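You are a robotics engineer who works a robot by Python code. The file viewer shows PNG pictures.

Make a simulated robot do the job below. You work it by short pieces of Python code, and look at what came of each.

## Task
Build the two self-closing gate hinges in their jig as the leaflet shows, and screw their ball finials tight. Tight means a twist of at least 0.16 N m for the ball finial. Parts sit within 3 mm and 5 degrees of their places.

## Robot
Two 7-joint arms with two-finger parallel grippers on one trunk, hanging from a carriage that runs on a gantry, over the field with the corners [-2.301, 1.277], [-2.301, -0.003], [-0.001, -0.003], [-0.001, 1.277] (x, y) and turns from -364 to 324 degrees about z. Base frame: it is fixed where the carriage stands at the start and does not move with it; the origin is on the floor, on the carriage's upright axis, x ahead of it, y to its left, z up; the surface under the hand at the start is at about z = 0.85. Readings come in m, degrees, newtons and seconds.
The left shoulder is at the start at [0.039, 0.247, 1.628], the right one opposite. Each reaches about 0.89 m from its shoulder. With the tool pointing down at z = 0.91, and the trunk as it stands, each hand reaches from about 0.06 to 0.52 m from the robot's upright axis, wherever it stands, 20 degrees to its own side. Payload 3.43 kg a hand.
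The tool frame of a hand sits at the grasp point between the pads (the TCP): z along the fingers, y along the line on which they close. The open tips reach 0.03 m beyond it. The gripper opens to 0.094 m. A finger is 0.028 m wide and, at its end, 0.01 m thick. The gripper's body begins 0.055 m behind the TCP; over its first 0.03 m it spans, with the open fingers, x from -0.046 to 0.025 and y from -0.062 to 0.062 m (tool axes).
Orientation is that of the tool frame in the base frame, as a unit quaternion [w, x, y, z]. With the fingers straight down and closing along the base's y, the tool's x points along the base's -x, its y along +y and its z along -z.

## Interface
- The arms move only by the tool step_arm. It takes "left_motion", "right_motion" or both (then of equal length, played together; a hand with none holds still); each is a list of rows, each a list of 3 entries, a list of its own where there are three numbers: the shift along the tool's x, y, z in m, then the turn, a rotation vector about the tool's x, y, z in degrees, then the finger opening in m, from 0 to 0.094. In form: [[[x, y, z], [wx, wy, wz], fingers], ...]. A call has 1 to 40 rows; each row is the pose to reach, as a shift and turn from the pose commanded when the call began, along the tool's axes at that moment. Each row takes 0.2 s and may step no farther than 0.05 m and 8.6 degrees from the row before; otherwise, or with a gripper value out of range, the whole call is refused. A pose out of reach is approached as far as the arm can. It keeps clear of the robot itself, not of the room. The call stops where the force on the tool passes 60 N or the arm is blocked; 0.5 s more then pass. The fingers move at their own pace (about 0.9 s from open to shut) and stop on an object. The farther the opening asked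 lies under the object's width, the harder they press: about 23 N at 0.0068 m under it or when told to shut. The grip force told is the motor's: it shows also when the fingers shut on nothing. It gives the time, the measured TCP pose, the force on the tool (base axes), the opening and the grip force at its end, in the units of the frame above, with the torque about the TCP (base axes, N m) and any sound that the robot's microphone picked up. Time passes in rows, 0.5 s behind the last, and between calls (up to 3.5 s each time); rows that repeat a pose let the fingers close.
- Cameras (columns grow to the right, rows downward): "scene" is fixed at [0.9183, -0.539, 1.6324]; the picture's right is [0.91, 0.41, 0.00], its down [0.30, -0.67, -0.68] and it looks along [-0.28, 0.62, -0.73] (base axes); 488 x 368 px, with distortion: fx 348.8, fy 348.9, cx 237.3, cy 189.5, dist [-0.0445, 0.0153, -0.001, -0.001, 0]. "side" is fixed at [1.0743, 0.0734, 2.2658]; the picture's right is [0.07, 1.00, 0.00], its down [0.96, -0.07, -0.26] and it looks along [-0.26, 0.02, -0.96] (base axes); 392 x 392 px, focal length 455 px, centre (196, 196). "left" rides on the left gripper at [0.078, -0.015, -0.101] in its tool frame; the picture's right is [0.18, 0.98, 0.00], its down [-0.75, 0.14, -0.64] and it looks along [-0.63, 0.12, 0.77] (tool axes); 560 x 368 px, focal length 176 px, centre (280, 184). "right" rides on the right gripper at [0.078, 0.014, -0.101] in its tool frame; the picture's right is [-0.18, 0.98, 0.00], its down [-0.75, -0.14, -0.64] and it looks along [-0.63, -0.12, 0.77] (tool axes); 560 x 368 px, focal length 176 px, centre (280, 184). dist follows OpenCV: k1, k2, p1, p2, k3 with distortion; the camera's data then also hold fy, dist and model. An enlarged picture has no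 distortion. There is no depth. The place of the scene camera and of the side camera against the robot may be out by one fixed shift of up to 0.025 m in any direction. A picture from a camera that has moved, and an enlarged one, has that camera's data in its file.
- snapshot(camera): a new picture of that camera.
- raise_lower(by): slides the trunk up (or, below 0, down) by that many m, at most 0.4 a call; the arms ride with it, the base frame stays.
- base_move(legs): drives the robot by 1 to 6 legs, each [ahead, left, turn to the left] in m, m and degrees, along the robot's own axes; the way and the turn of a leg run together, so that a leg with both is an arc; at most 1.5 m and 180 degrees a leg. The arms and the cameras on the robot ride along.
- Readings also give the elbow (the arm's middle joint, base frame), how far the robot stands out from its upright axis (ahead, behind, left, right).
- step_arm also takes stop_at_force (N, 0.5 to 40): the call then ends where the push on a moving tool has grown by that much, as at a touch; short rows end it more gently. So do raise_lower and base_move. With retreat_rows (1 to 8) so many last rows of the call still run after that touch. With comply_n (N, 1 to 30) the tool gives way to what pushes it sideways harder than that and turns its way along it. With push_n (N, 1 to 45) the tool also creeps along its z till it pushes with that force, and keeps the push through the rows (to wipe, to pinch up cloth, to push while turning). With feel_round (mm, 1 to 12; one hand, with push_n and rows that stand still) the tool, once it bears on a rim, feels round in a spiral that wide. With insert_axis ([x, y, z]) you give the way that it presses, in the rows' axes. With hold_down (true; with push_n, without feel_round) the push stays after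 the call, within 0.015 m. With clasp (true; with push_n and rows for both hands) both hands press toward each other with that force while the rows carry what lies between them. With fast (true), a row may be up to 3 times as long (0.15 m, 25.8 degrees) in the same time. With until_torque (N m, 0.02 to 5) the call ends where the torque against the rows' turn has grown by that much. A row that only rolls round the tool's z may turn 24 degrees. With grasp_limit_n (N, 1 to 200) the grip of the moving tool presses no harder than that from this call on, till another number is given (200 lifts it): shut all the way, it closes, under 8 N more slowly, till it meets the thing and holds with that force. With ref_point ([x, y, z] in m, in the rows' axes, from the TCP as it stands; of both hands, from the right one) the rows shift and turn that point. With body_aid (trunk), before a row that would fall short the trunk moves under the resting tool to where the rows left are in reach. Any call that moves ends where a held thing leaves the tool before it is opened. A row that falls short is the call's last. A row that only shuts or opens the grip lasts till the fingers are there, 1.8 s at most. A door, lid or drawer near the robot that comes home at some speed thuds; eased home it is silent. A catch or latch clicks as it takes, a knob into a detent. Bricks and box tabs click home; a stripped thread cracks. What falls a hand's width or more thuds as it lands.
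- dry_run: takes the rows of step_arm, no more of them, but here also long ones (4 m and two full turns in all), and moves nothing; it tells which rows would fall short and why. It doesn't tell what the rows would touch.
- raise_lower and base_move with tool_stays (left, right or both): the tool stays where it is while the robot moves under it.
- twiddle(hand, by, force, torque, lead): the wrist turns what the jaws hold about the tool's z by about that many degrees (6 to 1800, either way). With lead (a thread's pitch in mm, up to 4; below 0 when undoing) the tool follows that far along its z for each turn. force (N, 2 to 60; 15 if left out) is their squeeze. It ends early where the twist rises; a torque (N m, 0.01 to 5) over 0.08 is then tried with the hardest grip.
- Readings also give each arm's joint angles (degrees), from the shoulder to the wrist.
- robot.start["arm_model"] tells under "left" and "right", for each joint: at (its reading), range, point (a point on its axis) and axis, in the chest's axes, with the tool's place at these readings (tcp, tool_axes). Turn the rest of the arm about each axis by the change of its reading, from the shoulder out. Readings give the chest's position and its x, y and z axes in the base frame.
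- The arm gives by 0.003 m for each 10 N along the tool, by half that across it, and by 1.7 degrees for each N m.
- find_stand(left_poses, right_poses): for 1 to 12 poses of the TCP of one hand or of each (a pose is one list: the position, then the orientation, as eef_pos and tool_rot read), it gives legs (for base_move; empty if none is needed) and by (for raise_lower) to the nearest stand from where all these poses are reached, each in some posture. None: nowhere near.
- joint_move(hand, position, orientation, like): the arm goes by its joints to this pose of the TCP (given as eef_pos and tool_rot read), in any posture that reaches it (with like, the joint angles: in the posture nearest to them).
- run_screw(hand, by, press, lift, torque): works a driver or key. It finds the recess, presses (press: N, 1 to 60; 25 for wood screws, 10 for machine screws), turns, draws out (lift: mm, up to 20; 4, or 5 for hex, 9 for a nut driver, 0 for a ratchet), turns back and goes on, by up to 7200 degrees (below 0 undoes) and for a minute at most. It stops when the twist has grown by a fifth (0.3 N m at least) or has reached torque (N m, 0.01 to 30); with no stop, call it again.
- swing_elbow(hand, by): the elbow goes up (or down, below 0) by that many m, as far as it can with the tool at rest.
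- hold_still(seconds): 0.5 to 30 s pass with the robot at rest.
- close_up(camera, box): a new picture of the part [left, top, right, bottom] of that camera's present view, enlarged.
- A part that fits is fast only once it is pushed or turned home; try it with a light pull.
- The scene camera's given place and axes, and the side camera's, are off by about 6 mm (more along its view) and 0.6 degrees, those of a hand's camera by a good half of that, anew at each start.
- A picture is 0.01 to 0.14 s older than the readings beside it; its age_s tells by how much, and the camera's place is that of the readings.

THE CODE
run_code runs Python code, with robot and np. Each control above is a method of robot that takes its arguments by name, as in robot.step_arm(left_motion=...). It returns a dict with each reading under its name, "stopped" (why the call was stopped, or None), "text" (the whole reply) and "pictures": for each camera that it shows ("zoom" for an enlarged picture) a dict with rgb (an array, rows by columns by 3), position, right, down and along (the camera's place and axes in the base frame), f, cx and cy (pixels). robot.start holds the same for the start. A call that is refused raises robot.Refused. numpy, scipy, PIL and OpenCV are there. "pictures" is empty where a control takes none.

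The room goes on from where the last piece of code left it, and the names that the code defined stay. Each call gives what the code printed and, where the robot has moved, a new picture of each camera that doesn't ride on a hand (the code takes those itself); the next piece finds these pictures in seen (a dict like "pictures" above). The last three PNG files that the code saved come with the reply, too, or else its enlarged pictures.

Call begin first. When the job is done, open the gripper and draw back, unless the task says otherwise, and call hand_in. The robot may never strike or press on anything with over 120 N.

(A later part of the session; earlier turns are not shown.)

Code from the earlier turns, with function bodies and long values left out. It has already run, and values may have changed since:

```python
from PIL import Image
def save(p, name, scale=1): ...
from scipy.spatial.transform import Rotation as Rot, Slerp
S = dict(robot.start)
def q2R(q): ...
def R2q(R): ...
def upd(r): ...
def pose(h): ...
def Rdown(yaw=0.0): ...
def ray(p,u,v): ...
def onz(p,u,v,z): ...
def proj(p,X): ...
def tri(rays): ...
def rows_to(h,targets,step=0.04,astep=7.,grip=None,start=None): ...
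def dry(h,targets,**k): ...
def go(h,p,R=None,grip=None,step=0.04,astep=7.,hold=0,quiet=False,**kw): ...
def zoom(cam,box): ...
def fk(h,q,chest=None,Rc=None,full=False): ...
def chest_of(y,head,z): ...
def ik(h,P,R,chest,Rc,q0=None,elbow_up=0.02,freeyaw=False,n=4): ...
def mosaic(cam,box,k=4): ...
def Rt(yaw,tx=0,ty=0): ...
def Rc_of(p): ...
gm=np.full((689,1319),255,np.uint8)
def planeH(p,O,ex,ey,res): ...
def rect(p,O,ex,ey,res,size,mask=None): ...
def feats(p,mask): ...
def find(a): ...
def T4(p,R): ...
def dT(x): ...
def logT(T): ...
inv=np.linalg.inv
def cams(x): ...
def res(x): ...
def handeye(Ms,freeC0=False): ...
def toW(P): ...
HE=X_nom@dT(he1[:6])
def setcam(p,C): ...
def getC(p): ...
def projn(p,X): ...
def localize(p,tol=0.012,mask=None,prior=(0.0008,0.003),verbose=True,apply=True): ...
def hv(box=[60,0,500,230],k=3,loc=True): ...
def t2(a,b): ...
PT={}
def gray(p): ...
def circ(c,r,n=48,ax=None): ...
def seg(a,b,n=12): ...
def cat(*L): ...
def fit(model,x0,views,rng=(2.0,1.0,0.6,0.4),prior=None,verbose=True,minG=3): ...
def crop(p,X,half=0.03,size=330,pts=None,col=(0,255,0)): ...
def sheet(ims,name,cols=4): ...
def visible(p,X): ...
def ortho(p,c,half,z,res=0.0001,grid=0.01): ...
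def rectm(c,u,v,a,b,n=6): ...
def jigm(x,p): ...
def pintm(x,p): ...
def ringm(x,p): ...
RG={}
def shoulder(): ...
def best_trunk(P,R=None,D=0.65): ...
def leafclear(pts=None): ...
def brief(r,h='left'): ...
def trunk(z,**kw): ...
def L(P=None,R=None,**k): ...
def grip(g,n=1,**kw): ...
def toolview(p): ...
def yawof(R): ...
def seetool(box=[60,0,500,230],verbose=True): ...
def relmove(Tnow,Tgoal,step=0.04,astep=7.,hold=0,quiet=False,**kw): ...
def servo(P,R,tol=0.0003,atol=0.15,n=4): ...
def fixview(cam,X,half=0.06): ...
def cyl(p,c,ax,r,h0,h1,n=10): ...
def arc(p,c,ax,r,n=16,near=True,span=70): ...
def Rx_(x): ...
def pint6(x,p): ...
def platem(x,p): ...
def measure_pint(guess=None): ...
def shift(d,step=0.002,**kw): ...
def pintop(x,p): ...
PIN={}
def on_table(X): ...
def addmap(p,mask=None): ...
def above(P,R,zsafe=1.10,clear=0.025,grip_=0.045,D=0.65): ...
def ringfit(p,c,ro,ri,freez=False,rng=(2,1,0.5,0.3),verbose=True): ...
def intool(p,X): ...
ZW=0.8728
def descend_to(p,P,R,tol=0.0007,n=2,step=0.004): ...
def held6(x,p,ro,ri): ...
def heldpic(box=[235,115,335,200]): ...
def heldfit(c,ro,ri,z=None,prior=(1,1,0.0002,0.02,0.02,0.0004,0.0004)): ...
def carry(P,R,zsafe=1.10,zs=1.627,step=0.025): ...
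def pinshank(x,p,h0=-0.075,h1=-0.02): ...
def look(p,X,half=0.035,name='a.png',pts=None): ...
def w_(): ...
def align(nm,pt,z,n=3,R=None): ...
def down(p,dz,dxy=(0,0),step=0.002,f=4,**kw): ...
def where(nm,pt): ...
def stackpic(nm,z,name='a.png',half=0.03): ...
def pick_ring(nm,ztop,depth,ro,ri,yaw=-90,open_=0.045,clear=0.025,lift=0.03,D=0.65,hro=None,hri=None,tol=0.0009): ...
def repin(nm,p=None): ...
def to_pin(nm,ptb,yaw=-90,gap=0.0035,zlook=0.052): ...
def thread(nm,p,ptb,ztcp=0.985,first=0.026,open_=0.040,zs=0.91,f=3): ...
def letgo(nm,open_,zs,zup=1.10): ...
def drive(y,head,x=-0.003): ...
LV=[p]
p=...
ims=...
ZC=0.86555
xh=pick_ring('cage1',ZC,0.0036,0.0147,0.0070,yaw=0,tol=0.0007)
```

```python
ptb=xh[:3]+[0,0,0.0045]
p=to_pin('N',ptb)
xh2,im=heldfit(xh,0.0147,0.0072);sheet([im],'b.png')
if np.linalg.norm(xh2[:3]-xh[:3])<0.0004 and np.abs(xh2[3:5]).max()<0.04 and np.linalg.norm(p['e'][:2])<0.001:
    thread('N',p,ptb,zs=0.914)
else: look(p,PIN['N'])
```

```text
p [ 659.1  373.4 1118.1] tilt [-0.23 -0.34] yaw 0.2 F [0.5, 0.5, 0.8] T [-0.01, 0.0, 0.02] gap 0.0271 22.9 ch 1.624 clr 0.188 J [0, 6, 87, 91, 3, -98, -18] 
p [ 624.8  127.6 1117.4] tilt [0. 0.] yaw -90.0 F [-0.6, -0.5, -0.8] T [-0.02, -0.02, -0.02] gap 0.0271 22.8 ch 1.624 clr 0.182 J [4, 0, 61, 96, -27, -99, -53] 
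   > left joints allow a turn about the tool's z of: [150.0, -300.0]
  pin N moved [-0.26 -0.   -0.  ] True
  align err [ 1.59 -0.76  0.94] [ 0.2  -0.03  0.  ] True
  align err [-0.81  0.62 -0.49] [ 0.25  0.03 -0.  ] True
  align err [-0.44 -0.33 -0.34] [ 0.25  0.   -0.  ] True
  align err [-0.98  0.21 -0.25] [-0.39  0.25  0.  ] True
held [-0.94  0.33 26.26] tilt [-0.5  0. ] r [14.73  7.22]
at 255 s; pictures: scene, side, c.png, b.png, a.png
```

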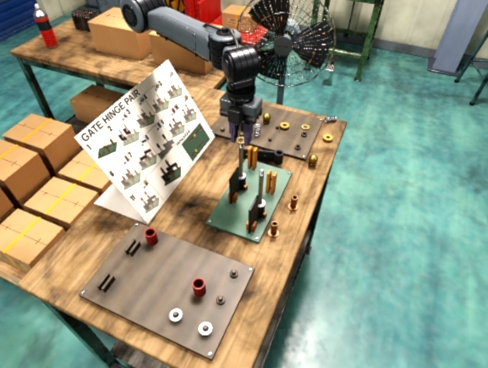

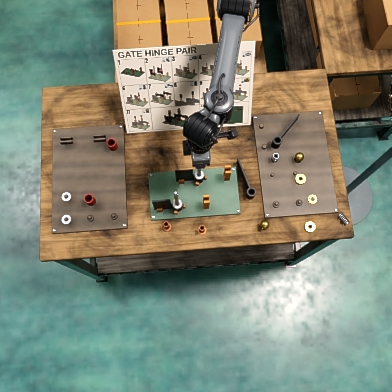

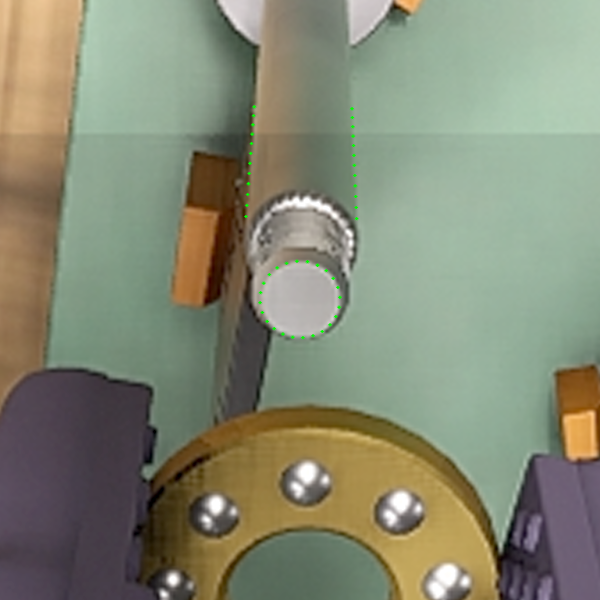

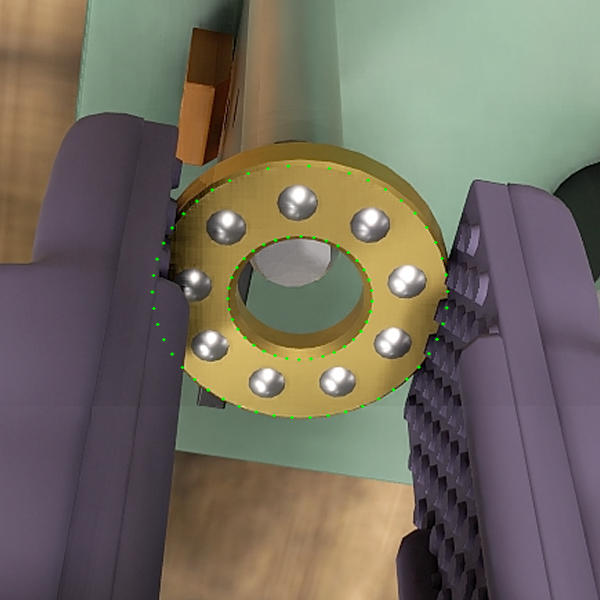

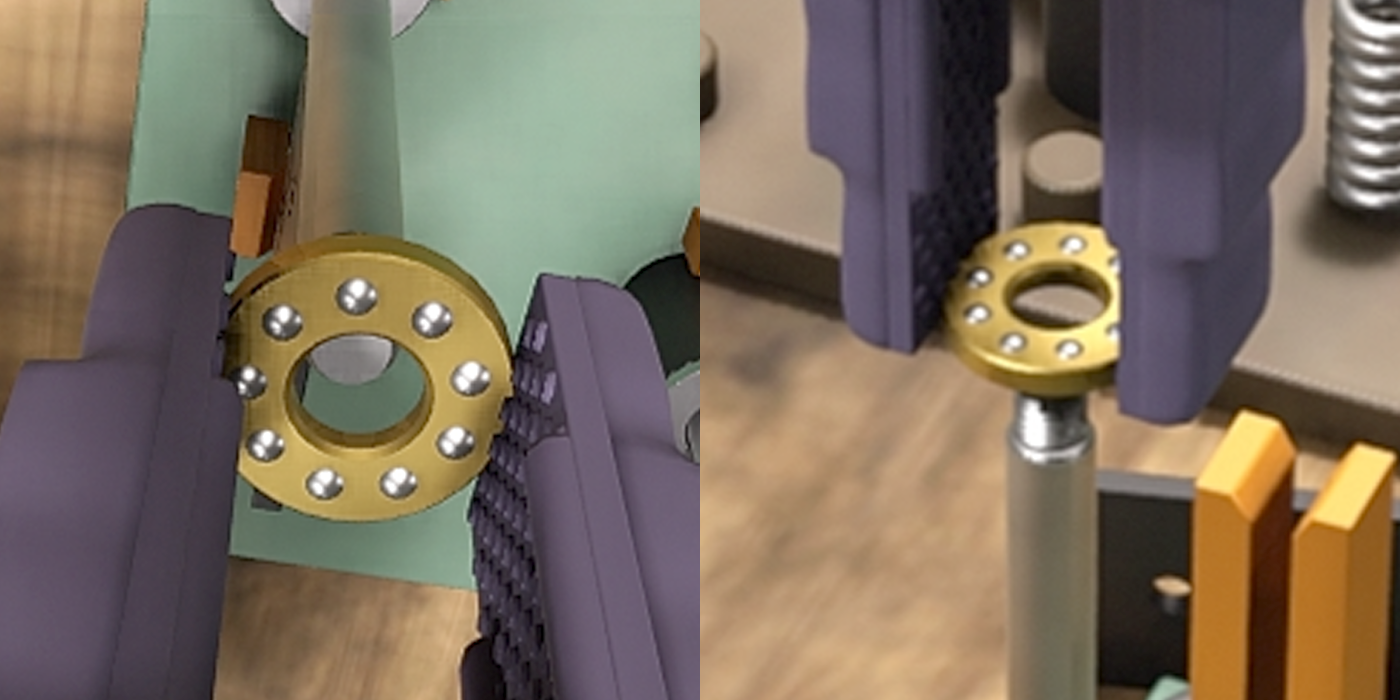

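```python
def thread(nm,p,ptb,ztcp=0.985,open_=0.040,zs=0.91,f=3,release=True,zsecond=1.011):
    Tg=p['T'].copy();Tg[:2,3]+=p['e'][:2]*0.6;Tg[2,3]-=0.001
    rows=rows_to('left',[(Tg[:3,3],Tg[:3,:3]),(Tg[:3,3]-[0,0,0.012],Tg[:3,:3])],step=0.001,start=(p['T'][:3,3],p['T'][:3,:3]))
    r=upd(robot.step_arm(left_motion=rows,stop_at_force=f));brief(r)
    p=where(nm,ptb)
    if r['stopped']: look(p,p['w']);print('NOT ON STUD');return False
    r=down(p,p['w'][2]-zsecond,(PIN[nm][:2]-p['w'][:2])*0.5,step=0.001,f=f)
    p=where(nm,ptb)
    if r['stopped']: look(p,p['w']);print('NOT THROUGH');return False
    if p['T'][2,3]-ztcp>0.001:
        r=down(p,p['T'][2,3]-ztcp,(PIN[nm][:2]-p['w'][:2])*0.4,step=0.003,f=f+1)
        p=where(nm,ptb)
        if r['stopped']: look(p,p['w']);print('STOPPED LOW');return False
    if release: letgo(nm,open_,zs)
    return True
thread('N',p,ptb,zs=0.914)
```

```text
p [ 623.4  127.1 1054.9] tilt [0.16 0.16] yaw -89.9 F [0.0, 0.1, 0.2] T [-0.03, -0.02, -0.03] gap 0.0271 22.8 ch 1.624 clr 0.181 J [0, 3, 57, 86, -25, -88, -50] 
   > left joints allow a turn about the tool's z of: [230.0, -360.0]
  part at [-0.19 -0.86] z 1024.6 tcp z 1055.3 True
p [ 624.4  126.9 1042.5] tilt [0.16 0.16] yaw -89.9 F [0.9, 0.7, -0.8] T [0.01, -0.01, 0.0] gap 0.0271 23.2 ch 1.624 clr 0.181 J [0, 4, 56, 83, -24, -86, -49] 
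   > left joints allow a turn about the tool's z of: [230.0, -360.0]
  part at [ 0.41 -1.02] z 1010.8 tcp z 1041.6 True
p [623.7 128.1 986.4] tilt [0.08 0.08] yaw -90.0 F [-1.3, -2.4, 0.1] T [-0.08, -0.01, -0.01] gap 0.0271 22.7 ch 1.624 clr 0.183 J [-1, 7, 51, 72, -21, -76, -48] 
   > left joints allow a turn about the tool's z of: [230.0, -360.0]
  part at [ 0.16 -0.11] z 954.7 tcp z 985.5 True
p [623.7 128.3 986.4] tilt [0.08 0.08] yaw -90.0 F [0.3, 0.7, -0.3] T [-0.01, -0.03, -0.01] gap 0.04 0.1 ch 1.624 clr 0.183 J [-1, 7, 51, 72, -21, -76, -48] 
   > left_mean force: [0.36, -0.48, -0.3]
   > left joints allow a turn about the tool's z of: [230.0, -360.0]
p [ 624.6  127.6 1099.3] tilt [0.08 0.08] yaw -90.0 F [-0.4, -0.2, -0.2] T [-0.01, -0.01, 0.0] gap 0.04 0.1 ch 1.624 clr 0.182 J [3, 0, 61, 93, -28, -96, -51] 
   > left joints allow a turn about the tool's z of: [160.0, -300.0]
at 272 s; pictures: scene, side, a.png
```

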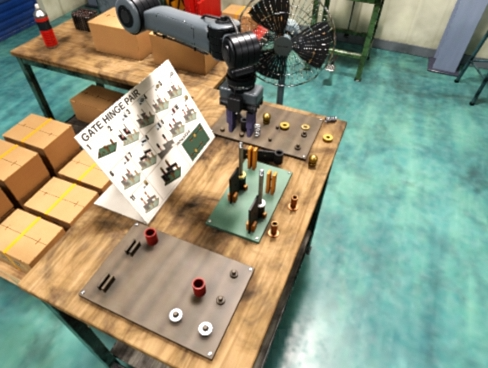

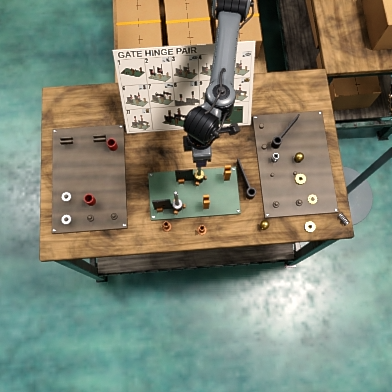

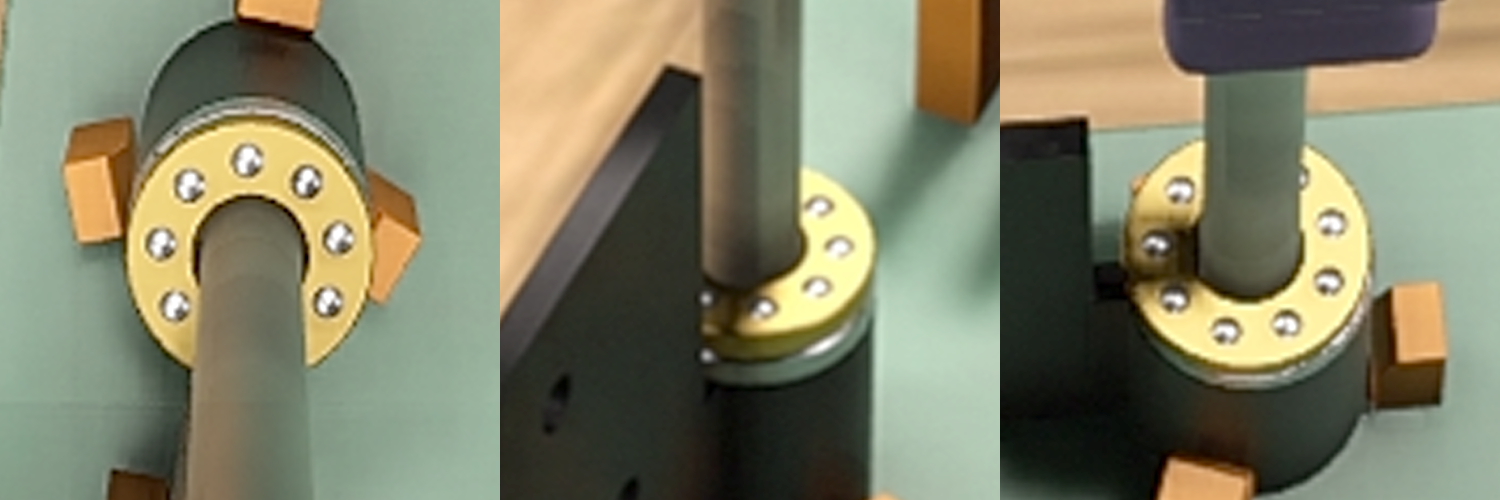

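```python
def to_pin(nm,ptb,yaw=-90,gap=0.0035,zlook=0.052,zlow=0.985,n=3):
    R=Rt(yaw);P=np.array([*PIN[nm][:2],1.0344+zlook])-R@ptb
    zs=best_trunk([P[0],P[1],zlow],R)[0]
    carry(P,R,zsafe=max(1.10,P[2]),zs=zs)
    im=repin(nm);sheet([im],'c.png')
    P=np.array([*PIN[nm][:2],1.0344+gap])-R@ptb
    L(P,R,step=0.01,hold=1,quiet=True)
    return align(nm,ptb,1.0344+gap,n=n)
xh=pick_ring('cage2',ZC,0.0036,0.0147,0.0070,yaw=-90,tol=0.0007)
assert 0.025<S['left_finger_gap']<0.031
ptb=xh[:3]+[0,0,0.0045]
p=to_pin('F',ptb)
xh2,im=heldfit(xh,0.0147,0.0072)
look(p,PIN['F'])
```

```text
trunk 1.459 h 0.53
p [718.3 488.5 939.8] tilt [0.08 0.08] yaw -90.0 F [0.1, 0.2, -0.6] T [0.0, 0.03, 0.0] gap 0.0451 0.2 ch 1.458 clr 0.137 J [-8, 26, 104, 62, -38, -88, -83] 
p [720.8 486.5 914.7] tilt [0.08 0.08] yaw -90.0 F [-0.8, -0.8, 0.6] T [0.0, 0.0, 0.0] gap 0.0451 0.0 ch 1.458 clr 0.143 J [-9, 27, 101, 56, -35, -83, -83] 
   > left joints allow a turn about the tool's z of: [190.0, -360.0]
loc: few inliers 9 12
  tool(pic) [720.8 486.5 914.7] tilt [0.08 0.08] yaw -90.00
fit [720.73 486.49 865.55  14.7    7.  ] med 0.118 n 72
Traceback (most recent call last):
  File "code47", line 9, in <module>
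    xh=pick_ring('cage2',ZC,0.0036,0.0147,0.0070,yaw=-90,tol=0.0007)
  File "code40", line 4, in pick_ring
    p=seetool();x=ringfit(p,c,ro,ri);assert np.linalg.norm(x[:2]-c[:2])<0.003 and p.get('loc')
                                            ^^^^^^^^^^^^^^^^^^^^^^^^^^^^^^^^^^^^^^^^^^^^^^^^^^
AssertionError
at 278 s; pictures: scene, side, 956_zoom.png, 957_zoom.png, 958_zoom.png
```

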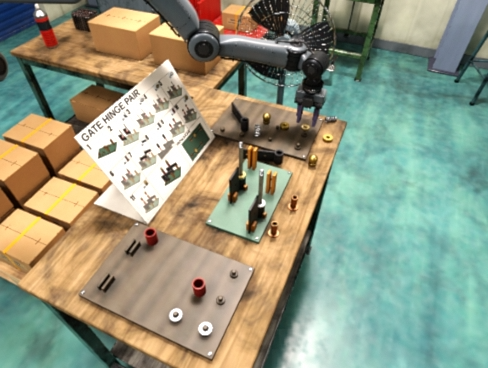

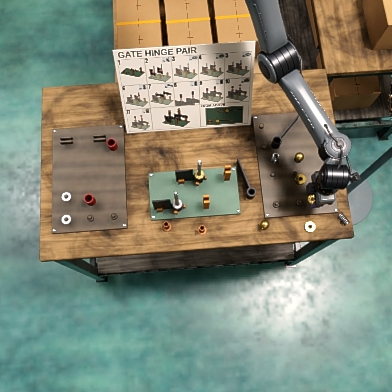

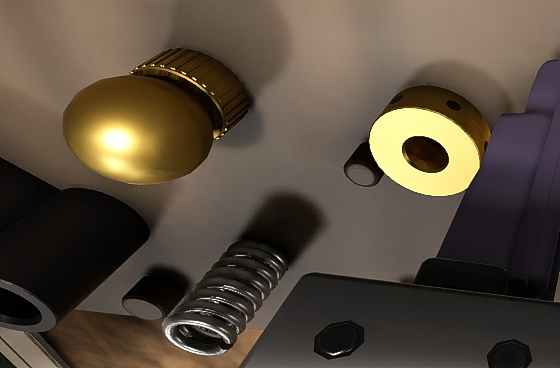

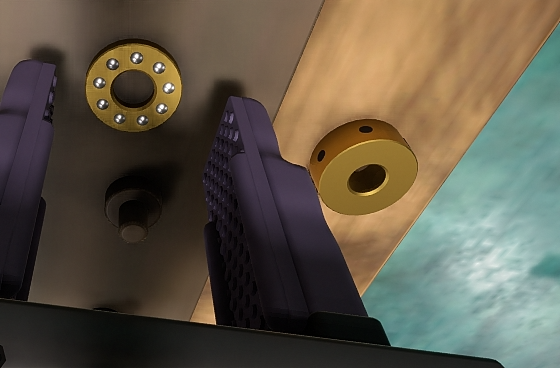

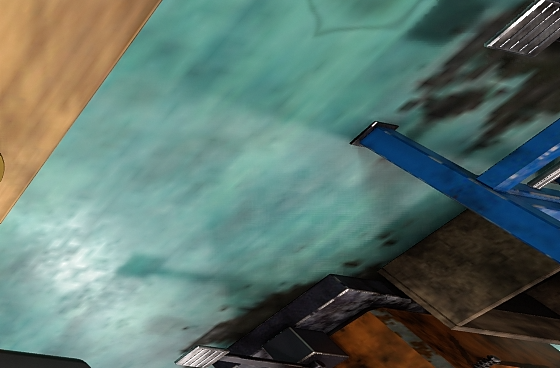

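```python
LM=['cage2','col1','col2']
def loc_rings(p,verbose=True):
    names=[n for n in LM if visible(dict(p,cam='x'),RG[n][:3])]
    if not names: return
    C0=getC(p);o=C0[:3,3]
    def m(x,p_):
        R=Rot.from_rotvec(x[3:]).as_matrix();X,Tn=cat(*[ringm(RG[n],p_) for n in names])
        return (X-o)@R.T+o+x[:3],Tn@R.T
    x=fit(m,np.zeros(6),[p],rng=(2,1,0.5,0.3),prior=[0.001,0.001,0.001,0.001,0.001,0.001],verbose=False)
    R=Rot.from_rotvec(x[3:]).as_matrix();W=T4(o+x[:3]-R@o,R)
    setcam(p,inv(W)@C0);p['loc']='rings'
    if verbose: print('ring loc',names,(x[:3]*1000).round(2),np.degrees(x[3:]).round(2))
def seetool(box=[60,0,500,230],verbose=True):
    p=mosaic('left',box,3);setcam(p,T4(*p['tool'])@HE)
    localize(p,verbose=verbose)
    if not p.get('loc'): loc_rings(p,verbose)
    p['T']=getC(p)@inv(HE)
    if verbose: print('  tool(pic)',(p['T'][:3,3]*1000).round(2),'tilt',np.degrees(p['T'][:2,2]).round(2),'yaw %.2f'%yawof(p['T'][:3,:3]))
    return p
def pick_ring(nm,ztop,depth,ro,ri,yaw=-90,open_=0.045,clear=0.025,lift=0.03,D=0.65,hro=None,hri=None,tol=0.0009,skip=False):
    c=np.array([*RG[nm][:2],ztop]);R=Rt(yaw);zt=ztop+0.03-depth
    if not skip: above([c[0],c[1],zt],R,grip_=open_,clear=clear,D=D)
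    p=seetool();x=ringfit(p,c,ro,ri);assert np.linalg.norm(x[:2]-c[:2])<0.003 and p.get('loc')
    p=descend_to(p,[x[0],x[1],zt],R,tol=tol)
    grip(0.0,2)
    if nm in LM and len(LM)>1: LM.remove(nm)
    p=seetool(verbose=False);x=ringfit(p,[x[0],x[1],ztop],ro,ri);h=intool(p,x);print('in tool',h*1000)
    if nm in LM: LM.remove(nm)
    ims=[crop(p,x[:3],0.03,600,ringm(x,p)[0])]
    shift([0,0,lift],step=0.003,hold=1)
    xh,im=heldfit(h,hro or ro,hri or ri);sheet(ims+[im],'b.png')
    return xh
xh=pick_ring('cage2',ZC,0.0036,0.0147,0.0070,yaw=-90,tol=0.0007,skip=True)
assert 0.025<S['left_finger_gap']<0.031
ptb=xh[:3]+[0,0,0.0045]
p=to_pin('F',ptb)
xh2,im=heldfit(xh,0.0147,0.0072)
look(p,PIN['F'])
```

```text
loc: few 7
ring loc ['cage2', 'col1', 'col2'] [-0.55  0.62  0.28] [-0.48  0.12 -0.08]
  tool(pic) [721.67 486.72 913.81] tilt [0.2  0.56] yaw -89.92
fit [721.61 487.55 865.55  14.7    7.  ] med 0.078 n 74
p [722.4 487.4 894.1] tilt [ 0.   -0.65] yaw -90.0 F [-0.5, 0.2, -0.4] T [0.0, -0.02, 0.01] gap 0.0451 0.0 ch 1.458 clr 0.152 J [-10, 28, 100, 51, -33, -78, -84] 
   > left joints allow a turn about the tool's z of: [240.0, -360.0]
  err [-0.48  0.14  0.1 ] tilt [-0.03 -0.64] rings
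p [722.4 487.7 894.4] tilt [ 0.   -0.65] yaw -90.0 F [0.3, -0.2, 0.4] T [0.0, 0.03, 0.0] gap 0.0288 22.7 ch 1.458 clr 0.152 J [-10, 28, 100, 51, -33, -78, -84] 
   > left_mean force: [-0.08, 0.16, 0.17]
   > left joints allow a turn about the tool's z of: [240.0, -360.0]
fit [722.34 487.56 865.55  14.7    7.  ] med 0.076 n 65
in tool [ 0.1456  0.1485 26.6432]
p [721.9 487.  924.2] tilt [ 0.   -0.65] yaw -90.0 F [-0.7, 0.0, -0.5] T [0.02, -0.02, 0.01] gap 0.0288 23.1 ch 1.458 clr 0.146 J [-9, 27, 103, 57, -37, -85, -83] 
   > left joints allow a turn about the tool's z of: [190.0, -360.0]
held [ 0.1   0.23 26.64] tilt [-0.3  0.1] r [14.58  7.16]
p [ 719.5  489.  1115.8] tilt [ 0.   -0.65] yaw -90.0 F [-0.5, 0.3, -0.5] T [0.02, 0.01, 0.0] gap 0.0288 22.5 ch 1.576 clr 0.225 J [-2, 28, 110, 70, -42, -100, -84] 
p [ 714.4   50.6 1117. ] tilt [0.08 0.08] yaw -89.8 F [-0.2, 0.2, -1.1] T [0.02, 0.03, -0.01] gap 0.0288 23.1 ch 1.576 clr 0.199 J [17, 15, 54, 77, -28, -101, -45] 
   > left joints allow a turn about the tool's z of: [170.0, -300.0]
  pin F moved [ 0.04  0.03 -0.  ] True
  align err [-0.    0.96 -0.34] [-0.14  0.15  0.  ] True
  align err [ 0.29 -0.16 -0.4 ] [-0.15  0.19  0.  ] True
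  align err [-0.92  0.32  0.79] [-0.14  0.16  0.  ] True
  align err [-0.49 -0.57  0.85] [-0.16  0.18  0.  ] True
held [ 0.1   0.23 26.65] tilt [-0.1  0.4] r [14.57  7.17]
at 294 s; pictures: scene, side, b.png, c.png, a.png
```

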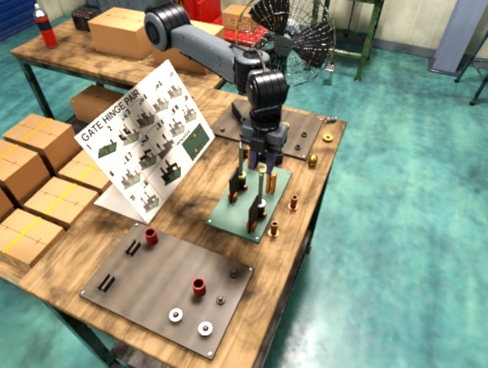

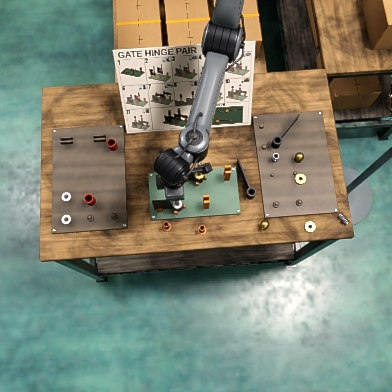

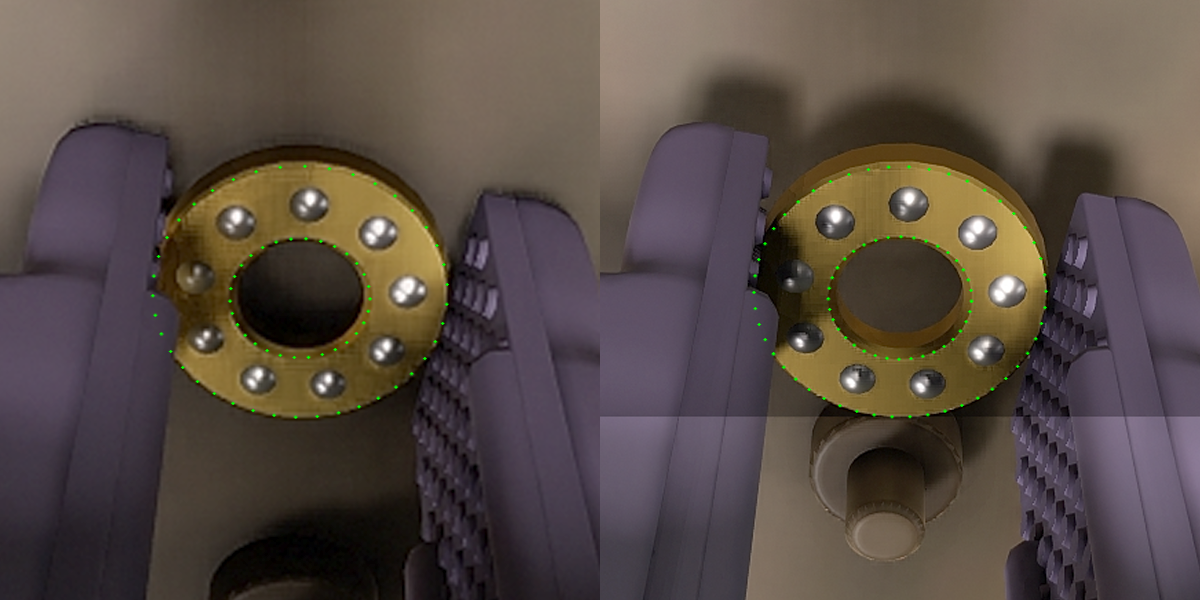

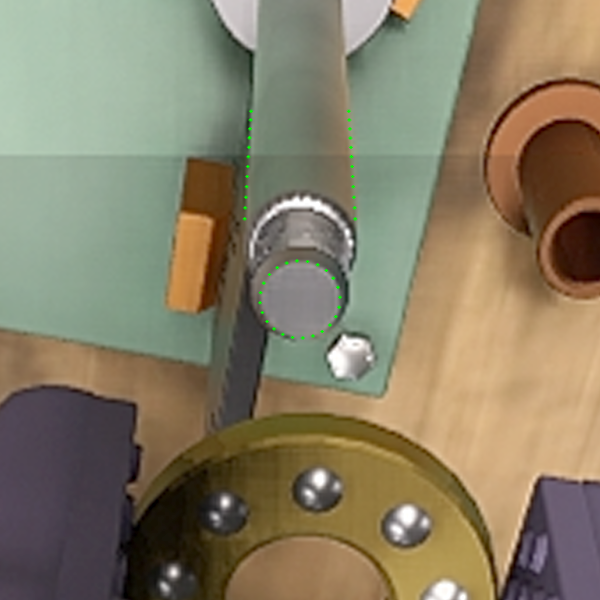

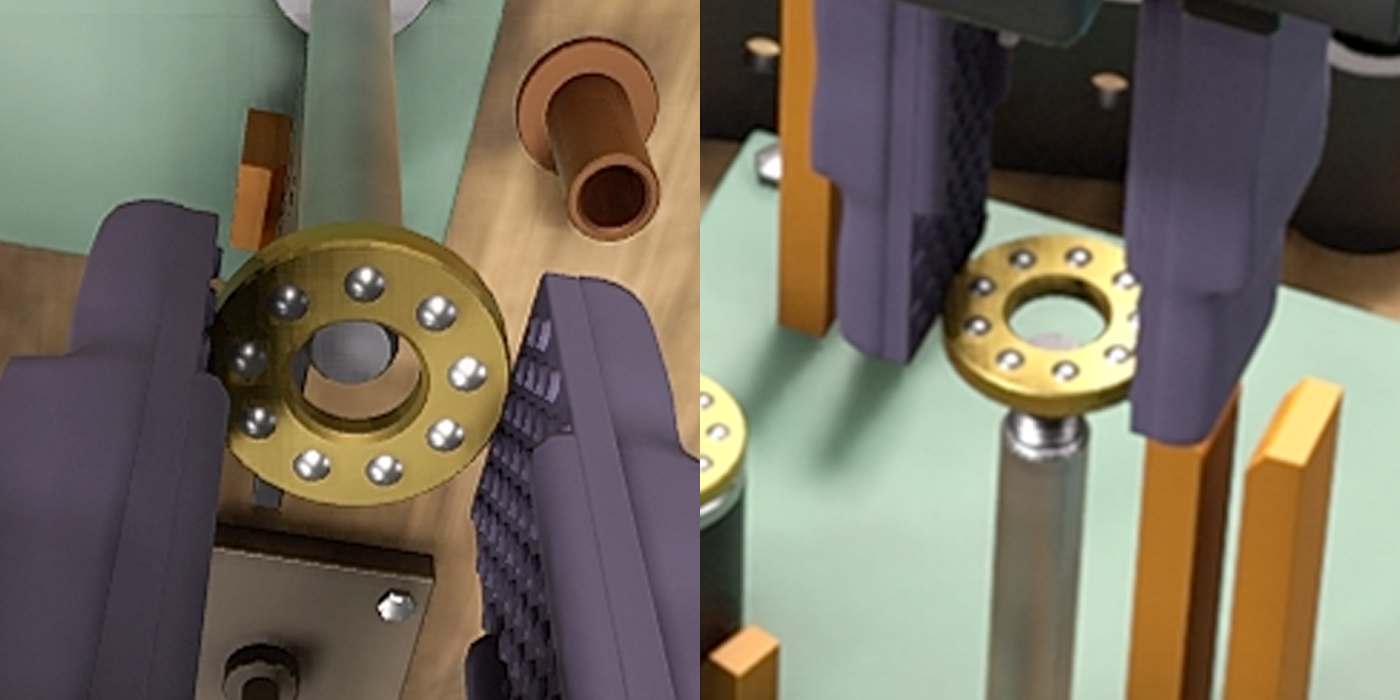

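```python
thread('F',p,ptb,zs=0.914)
```

```text
p [ 713.2   50.9 1055. ] tilt [0.08 0.08] yaw -89.8 F [-0.6, -0.5, -0.6] T [0.01, 0.01, -0.01] gap 0.0288 22.8 ch 1.576 clr 0.200 J [14, 17, 50, 68, -27, -90, -43] 
   > left joints allow a turn about the tool's z of: [210.0, -360.0]
  part at [-0.93 -0.75] z 1023.5 tcp z 1054.7 True
p [ 713.8   50.  1044.1] tilt [0.08 0.08] yaw -89.8 F [-0.1, 1.0, -0.3] T [-0.01, 0.01, -0.04] gap 0.0288 22.9 ch 1.576 clr 0.203 J [14, 18, 49, 66, -26, -88, -43] 
   > left joints allow a turn about the tool's z of: [210.0, -360.0]
  part at [-0.07 -0.37] z 1012.3 tcp z 1043.4 True
p [714.3  51.8 984.2] tilt [0.16 0.  ] yaw -89.8 F [0.1, 0.2, -0.4] T [0.01, 0.0, 0.01] gap 0.0288 22.7 ch 1.576 clr 0.219 J [14, 22, 44, 53, -22, -76, -43] 
   > left joints allow a turn about the tool's z of: [260.0, -360.0]
  part at [-0.17  0.2 ] z 952.2 tcp z 983.3 True
p [714.4  51.8 984.4] tilt [0.08 0.08] yaw -89.8 F [0.8, 0.4, 0.0] T [0.01, -0.01, -0.02] gap 0.0397 0.1 ch 1.576 clr 0.219 J [14, 22, 44, 53, -22, -76, -43] 
   > left_mean force: [-0.28, -0.08, -0.31]
   > left joints allow a turn about the tool's z of: [260.0, -360.0]
p [ 711.6   50.8 1101.1] tilt [0.16 0.  ] yaw -89.8 F [-0.4, 0.1, 0.1] T [0.02, 0.01, -0.06] gap 0.0397 0.0 ch 1.576 clr 0.198 J [16, 16, 53, 75, -29, -98, -44] 
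   > left joints allow a turn about the tool's z of: [170.0, -310.0]
at 311 s; pictures: scene, side, a.png
```

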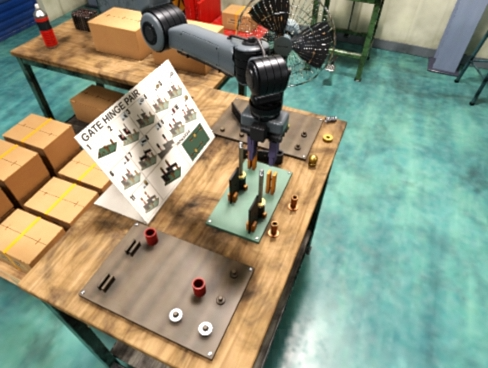

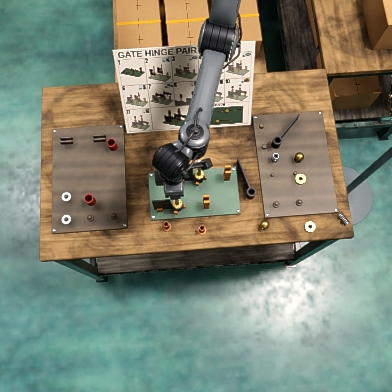

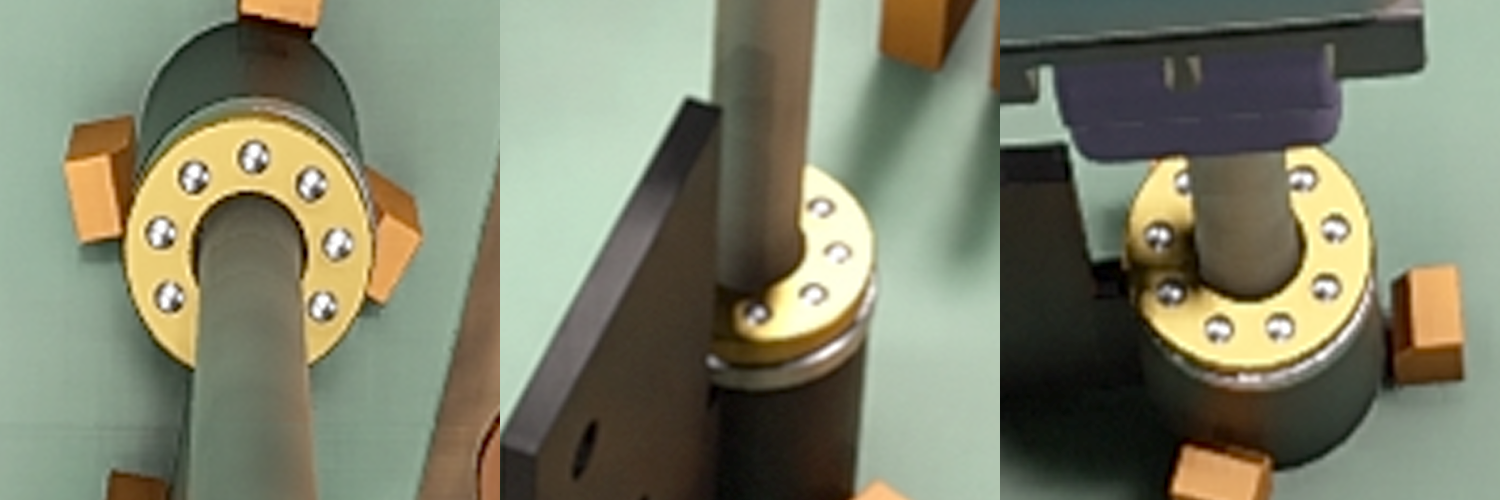

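```python
trunk(1.63)
L([0.68,0.12,1.13],Rt(-80),quiet=True)
drive(0.002,-88)
LM[:]=['w3','w4','red2']
xh=pick_ring('w4',ZW,0.0065,0.0149,0.0068,hro=0.0146,hri=0.0072)
assert 0.025<S['left_finger_gap']<0.031
ptb=xh[:3]+[0,0,0.004]
p=to_pin('N',ptb)
xh2,im=heldfit(xh,0.0146,0.0072)
look(p,PIN['N'])
```

```text
p [ 714.2   51.  1152.4] tilt [0.08 0.08] yaw -89.8 F [1.0, -0.4, 0.6] T [0.0, 0.01, 0.02] gap 0.0397 0.2 ch 1.627 clr 0.243 J [16, 16, 53, 75, -29, -98, -44] 
p [ 623.5 -282.8 1128.7] tilt [-0.17 -0.15] yaw -96.3 F [-0.3, 0.7, -0.6] T [0.0, 0.0, 0.02] gap 0.0397 0.2 ch 1.625 clr 0.199 J [9, 8, 62, 86, -28, -98, -43] 
[-0.0022, 0.0042, -88.3] right [-0.2371, -0.4539, 1.14] [-0.2489, -0.0922, 1.2897]
trunk 1.511 h 0.492
p [ 653.3 -305.1  987.8] tilt [-0.24 -0.24] yaw -90.3 F [-0.8, 0.2, -0.4] T [-0.02, 0.01, 0.03] gap 0.0447 0.0 ch 1.511 clr 0.120 J [10, 15, 57, 73, -23, -92, -38] 
p [ 653.2 -303.9  923.2] tilt [0.24 0.24] yaw -89.8 F [-0.3, -0.4, -0.1] T [0.0, 0.02, -0.02] gap 0.0447 0.0 ch 1.511 clr 0.136 J [9, 18, 52, 60, -20, -79, -37] 
   > left joints allow a turn about the tool's z of: [240.0, -360.0]
loc: n 48 / 55 med 0.151 d mm [-0.66 -1.61 -1.59] deg [0.12 0.05 0.11]
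  tool(pic) [ 652.59 -305.27  921.43] tilt [0.19 0.37] yaw -89.73
fit [ 652.53 -304.45  872.8    14.9     6.8 ] med 0.065 n 69
p [ 654.  -301.7  896.5] tilt [0.24 0.08] yaw -89.8 F [0.1, 0.1, 0.6] T [0.0, -0.01, -0.02] gap 0.0447 0.1 ch 1.511 clr 0.144 J [10, 20, 50, 54, -18, -74, -37] 
   > left joints allow a turn about the tool's z of: [280.0, -350.0]
  err [-0.05 -1.1   0.72] tilt [0.14 0.  ] True
  err [ 1.03  0.23 -0.11] tilt [ 0.15 -0.  ] True
  err [-0.58 -0.06  0.96] tilt [0.17 0.04] True
p [ 653.7 -302.2  896. ] tilt [0.24 0.08] yaw -89.8 F [0.1, 0.0, 0.5] T [-0.03, -0.01, 0.0] gap 0.0291 22.9 ch 1.511 clr 0.145 J [10, 20, 50, 53, -18, -74, -37] 
   > left_mean force: [-0.08, 0.23, -0.14]
   > left joints allow a turn about the tool's z of: [280.0, -350.0]
fit [ 653.36 -304.08  872.8    14.9     6.8 ] med 0.107 n 67
in tool [-0.0907  0.1126 22.1501]
p [ 654.2 -303.2  926.5] tilt [0.24 0.08] yaw -89.8 F [0.4, -0.1, -1.1] T [0.01, 0.02, -0.06] gap 0.0291 23.3 ch 1.511 clr 0.134 J [9, 18, 53, 61, -20, -80, -36] 
   > left joints allow a turn about the tool's z of: [240.0, -360.0]
held [-0.46  0.31 22.15] tilt [-0.5 -0.1] r [14.67  7.2 ]
p [ 655.2 -302.4 1110.6] tilt [0.32 0.16] yaw -89.8 F [-0.2, -0.4, -0.3] T [0.02, -0.05, 0.03] gap 0.0291 22.4 ch 1.627 clr 0.223 J [10, 15, 58, 75, -23, -93, -37] 
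p [ 623.4  127.  1113.4] tilt [-0.08 -0.24] yaw -89.8 F [0.2, -0.5, 0.5] T [-0.01, 0.01, -0.02] gap 0.0291 23.2 ch 1.627 clr 0.190 J [2, 7, 123, 91, -41, -98, -84] 
   > left joints allow a turn about the tool's z of: [120.0, -340.0]
  pin N moved [ 0.06 -0.02 -0.  ] True
  align err [ 0.69 -1.91  0.21] [ 0.01  0.09 -0.  ] True
  align err [-0.26  0.79 -0.57] [ 0.01  0.13 -0.  ] True
  align err [ 0.11 -0.17  0.18] [ 0.01  0.11 -0.  ] True
held [-0.45  0.29 22.15] tilt [-0.3  0.2] r [14.67  7.21]
at 338 s; pictures: scene, side, b.png, c.png, a.png
```

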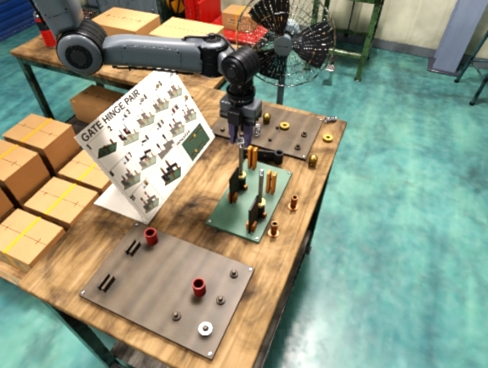

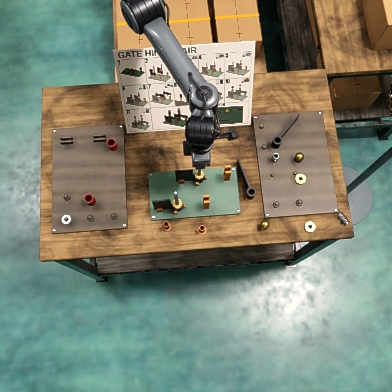

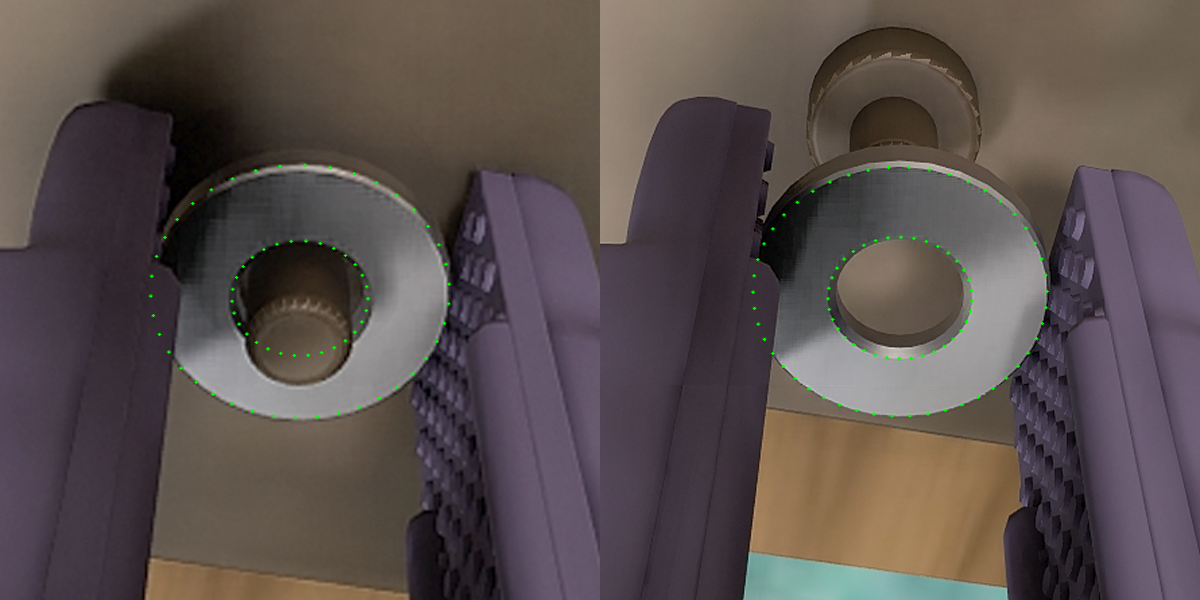

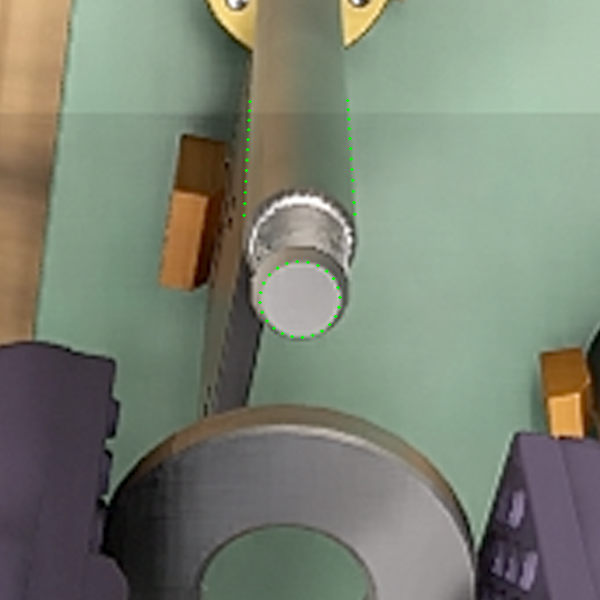

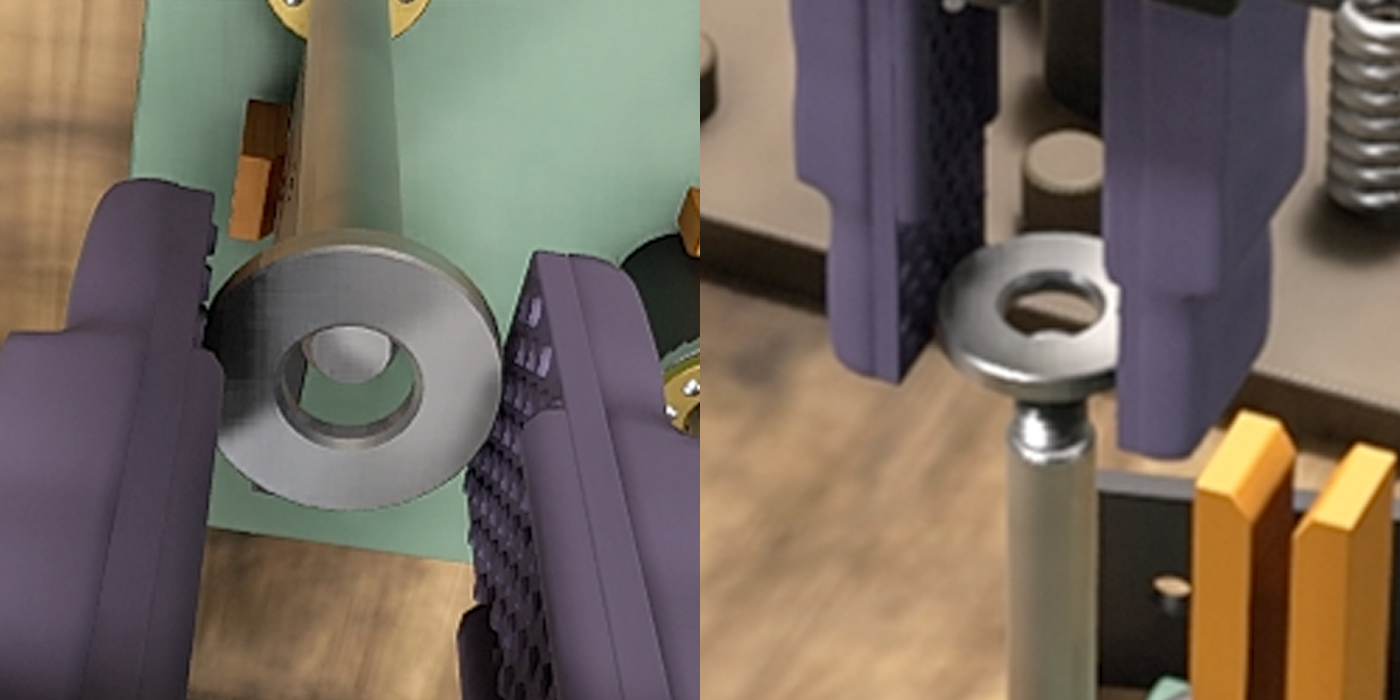

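```python
def above(P,R,zsafe=1.10,clear=0.025,grip_=0.045,D=0.65):
    P=np.array(P,float)
    zs,h=best_trunk(P,R,D);dz=zs-S['chest position'][2];print('trunk',round(zs,3),'h',round(h,3))
    Pa=np.array([P[0],P[1],max(zsafe,P[2]+clear+0.004-dz)])
    d=dry('left',[(Pa,R)]);assert 'every row' in d,d
    L(Pa,R,grip=grip_,step=0.03,quiet=True)
    trunk(zs)
    L(P+[0,0,clear],R,step=0.015,hold=1)
ok=thread('N',p,ptb,zs=0.917);assert ok
Image.open('a.png').save('d.png')
xh=pick_ring('w3',ZW,0.0065,0.0149,0.0068,hro=0.0146,hri=0.0072)
assert 0.025<S['left_finger_gap']<0.031
ptb=xh[:3]+[0,0,0.004]
p=to_pin('F',ptb)
xh2,im=heldfit(xh,0.0146,0.0072)
Image.open('d.png').save('e.png')
look(p,PIN['F'])
```

```text
p [ 623.1  128.  1051.1] tilt [ 0.16 -0.  ] yaw -90.3 F [-0.5, 0.4, 0.2] T [0.01, 0.01, -0.02] gap 0.0291 22.9 ch 1.627 clr 0.188 J [-5, 4, 115, 81, -38, -86, -80] 
   > left joints allow a turn about the tool's z of: [190.0, -360.0]
  part at [-0.19 -0.05] z 1024.8 tcp z 1050.9 True
p [ 624.2  128.1 1037. ] tilt [ 0.16 -0.  ] yaw -90.3 F [0.1, -0.3, -0.8] T [0.01, 0.02, 0.02] gap 0.0291 23.2 ch 1.627 clr 0.188 J [-6, 4, 114, 78, -36, -83, -79] 
   > left joints allow a turn about the tool's z of: [190.0, -360.0]
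  part at [0.2  0.01] z 1011.0 tcp z 1037.1 True
p [624.2 127.  984.8] tilt [ 0.16 -0.  ] yaw -90.3 F [0.0, 0.0, 0.3] T [0.01, 0.02, 0.01] gap 0.0291 23.0 ch 1.627 clr 0.187 J [-11, 5, 107, 67, -31, -73, -79] 
   > left joints allow a turn about the tool's z of: [250.0, -360.0]
  part at [ 0.01 -0.34] z 957.8 tcp z 984.0 True
p [624.4 127.  985. ] tilt [ 0.16 -0.  ] yaw -90.3 F [0.4, -0.4, -0.2] T [0.0, -0.01, 0.0] gap 0.04 0.1 ch 1.627 clr 0.187 J [-11, 5, 107, 67, -31, -73, -79] 
   > left_mean force: [0.02, 0.33, -0.31]
   > left joints allow a turn about the tool's z of: [250.0, -360.0]
p [ 622.3  127.1 1101.4] tilt [ 0.24 -0.08] yaw -90.3 F [-0.7, -0.1, -0.5] T [-0.01, 0.0, -0.01] gap 0.04 0.1 ch 1.627 clr 0.189 J [1, 6, 122, 89, -43, -96, -81] 
   > left joints allow a turn about the tool's z of: [120.0, -350.0]
trunk 1.423 h 0.556
p [ 731.8 -302.7  921.7] tilt [-0.    0.32] yaw -89.7 F [-0.3, 0.5, 0.6] T [0.01, 0.0, -0.01] gap 0.0451 0.1 ch 1.426 clr 0.144 J [16, 28, 58, 57, -22, -89, -41] 
p [ 727.7 -305.   923.3] tilt [-0.32  0.16] yaw -90.3 F [0.7, -0.3, -0.1] T [0.01, -0.02, 0.01] gap 0.0451 0.0 ch 1.426 clr 0.141 J [16, 27, 58, 58, -22, -89, -42] 
   > left joints allow a turn about the tool's z of: [210.0, -360.0]
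loc: n 30 / 37 med 0.16 d mm [-0.65 -0.45 -0.75] deg [-0.04  0.23  0.1 ]
  tool(pic) [ 726.78 -305.49  922.55] tilt [-0.56  0.12] yaw -90.22
fit [ 728.13 -304.64  872.8    14.9     6.8 ] med 0.085 n 70
p [ 728.6 -303.7  897.3] tilt [ 0.24 -0.24] yaw -90.2 F [-0.6, 0.1, 0.6] T [0.0, 0.0, 0.01] gap 0.0451 0.0 ch 1.426 clr 0.146 J [15, 28, 56, 53, -21, -84, -42] 
   > left joints allow a turn about the tool's z of: [270.0, -360.0]
  err [ 0.1  -0.23  0.49] tilt [ 0.12 -0.2 ] True
p [ 728.8 -303.7  897.3] tilt [ 0.16 -0.16] yaw -89.8 F [-0.7, -0.5, -0.6] T [0.03, -0.02, -0.01] gap 0.0291 22.9 ch 1.426 clr 0.146 J [15, 28, 56, 53, -21, -84, -41] 
   > left_mean force: [0.11, 0.13, 0.33]
   > left joints allow a turn about the tool's z of: [270.0, -360.0]
fit [ 728.72 -304.61  872.8    14.9     6.8 ] med 0.099 n 64
in tool [ 0.1369  0.2561 22.8104]
p [ 729.2 -303.5  926.4] tilt [ 0.32 -0.16] yaw -89.8 F [-0.1, -0.4, 1.0] T [0.01, 0.03, -0.02] gap 0.0291 23.2 ch 1.426 clr 0.140 J [15, 27, 58, 59, -22, -89, -41] 
   > left joints allow a turn about the tool's z of: [210.0, -360.0]
held [-0.28  0.35 22.81] tilt [-0.3  0. ] r [14.71  7.2 ]
p [ 728.5 -303.1 1116.8] tilt [ 0.24 -0.08] yaw -89.8 F [0.3, -0.3, 0.2] T [-0.03, -0.02, -0.02] gap 0.0291 22.8 ch 1.614 clr 0.269 J [16, 26, 58, 60, -20, -90, -43] 
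p [ 713.5   53.3 1113.8] tilt [-0.08  0.24] yaw -90.5 F [0.8, -0.1, -0.1] T [0.02, 0.0, 0.02] gap 0.0291 23.3 ch 1.614 clr 0.210 J [-1, 17, 107, 80, -37, -97, -71] 
   > left joints allow a turn about the tool's z of: [140.0, -340.0]
  pin F moved [-0.04  0.   -0.  ] True
  align err [ 1.62  1.31 -2.13] [ 0.15  0.19 -0.  ] True
  align err [-0.31  0.53  0.25] [ 0.17  0.19 -0.  ] True
  align err [-0.12  0.51  0.22] [ 0.15  0.18 -0.  ] True
  align err [0.02 0.56 0.29] [ 0.16  0.17 -0.  ] True
held [-0.29  0.34 22.81] tilt [-0.2 -0.1] r [14.71  7.21]
at 377 s; pictures: scene, side, c.png, e.png, a.png
```

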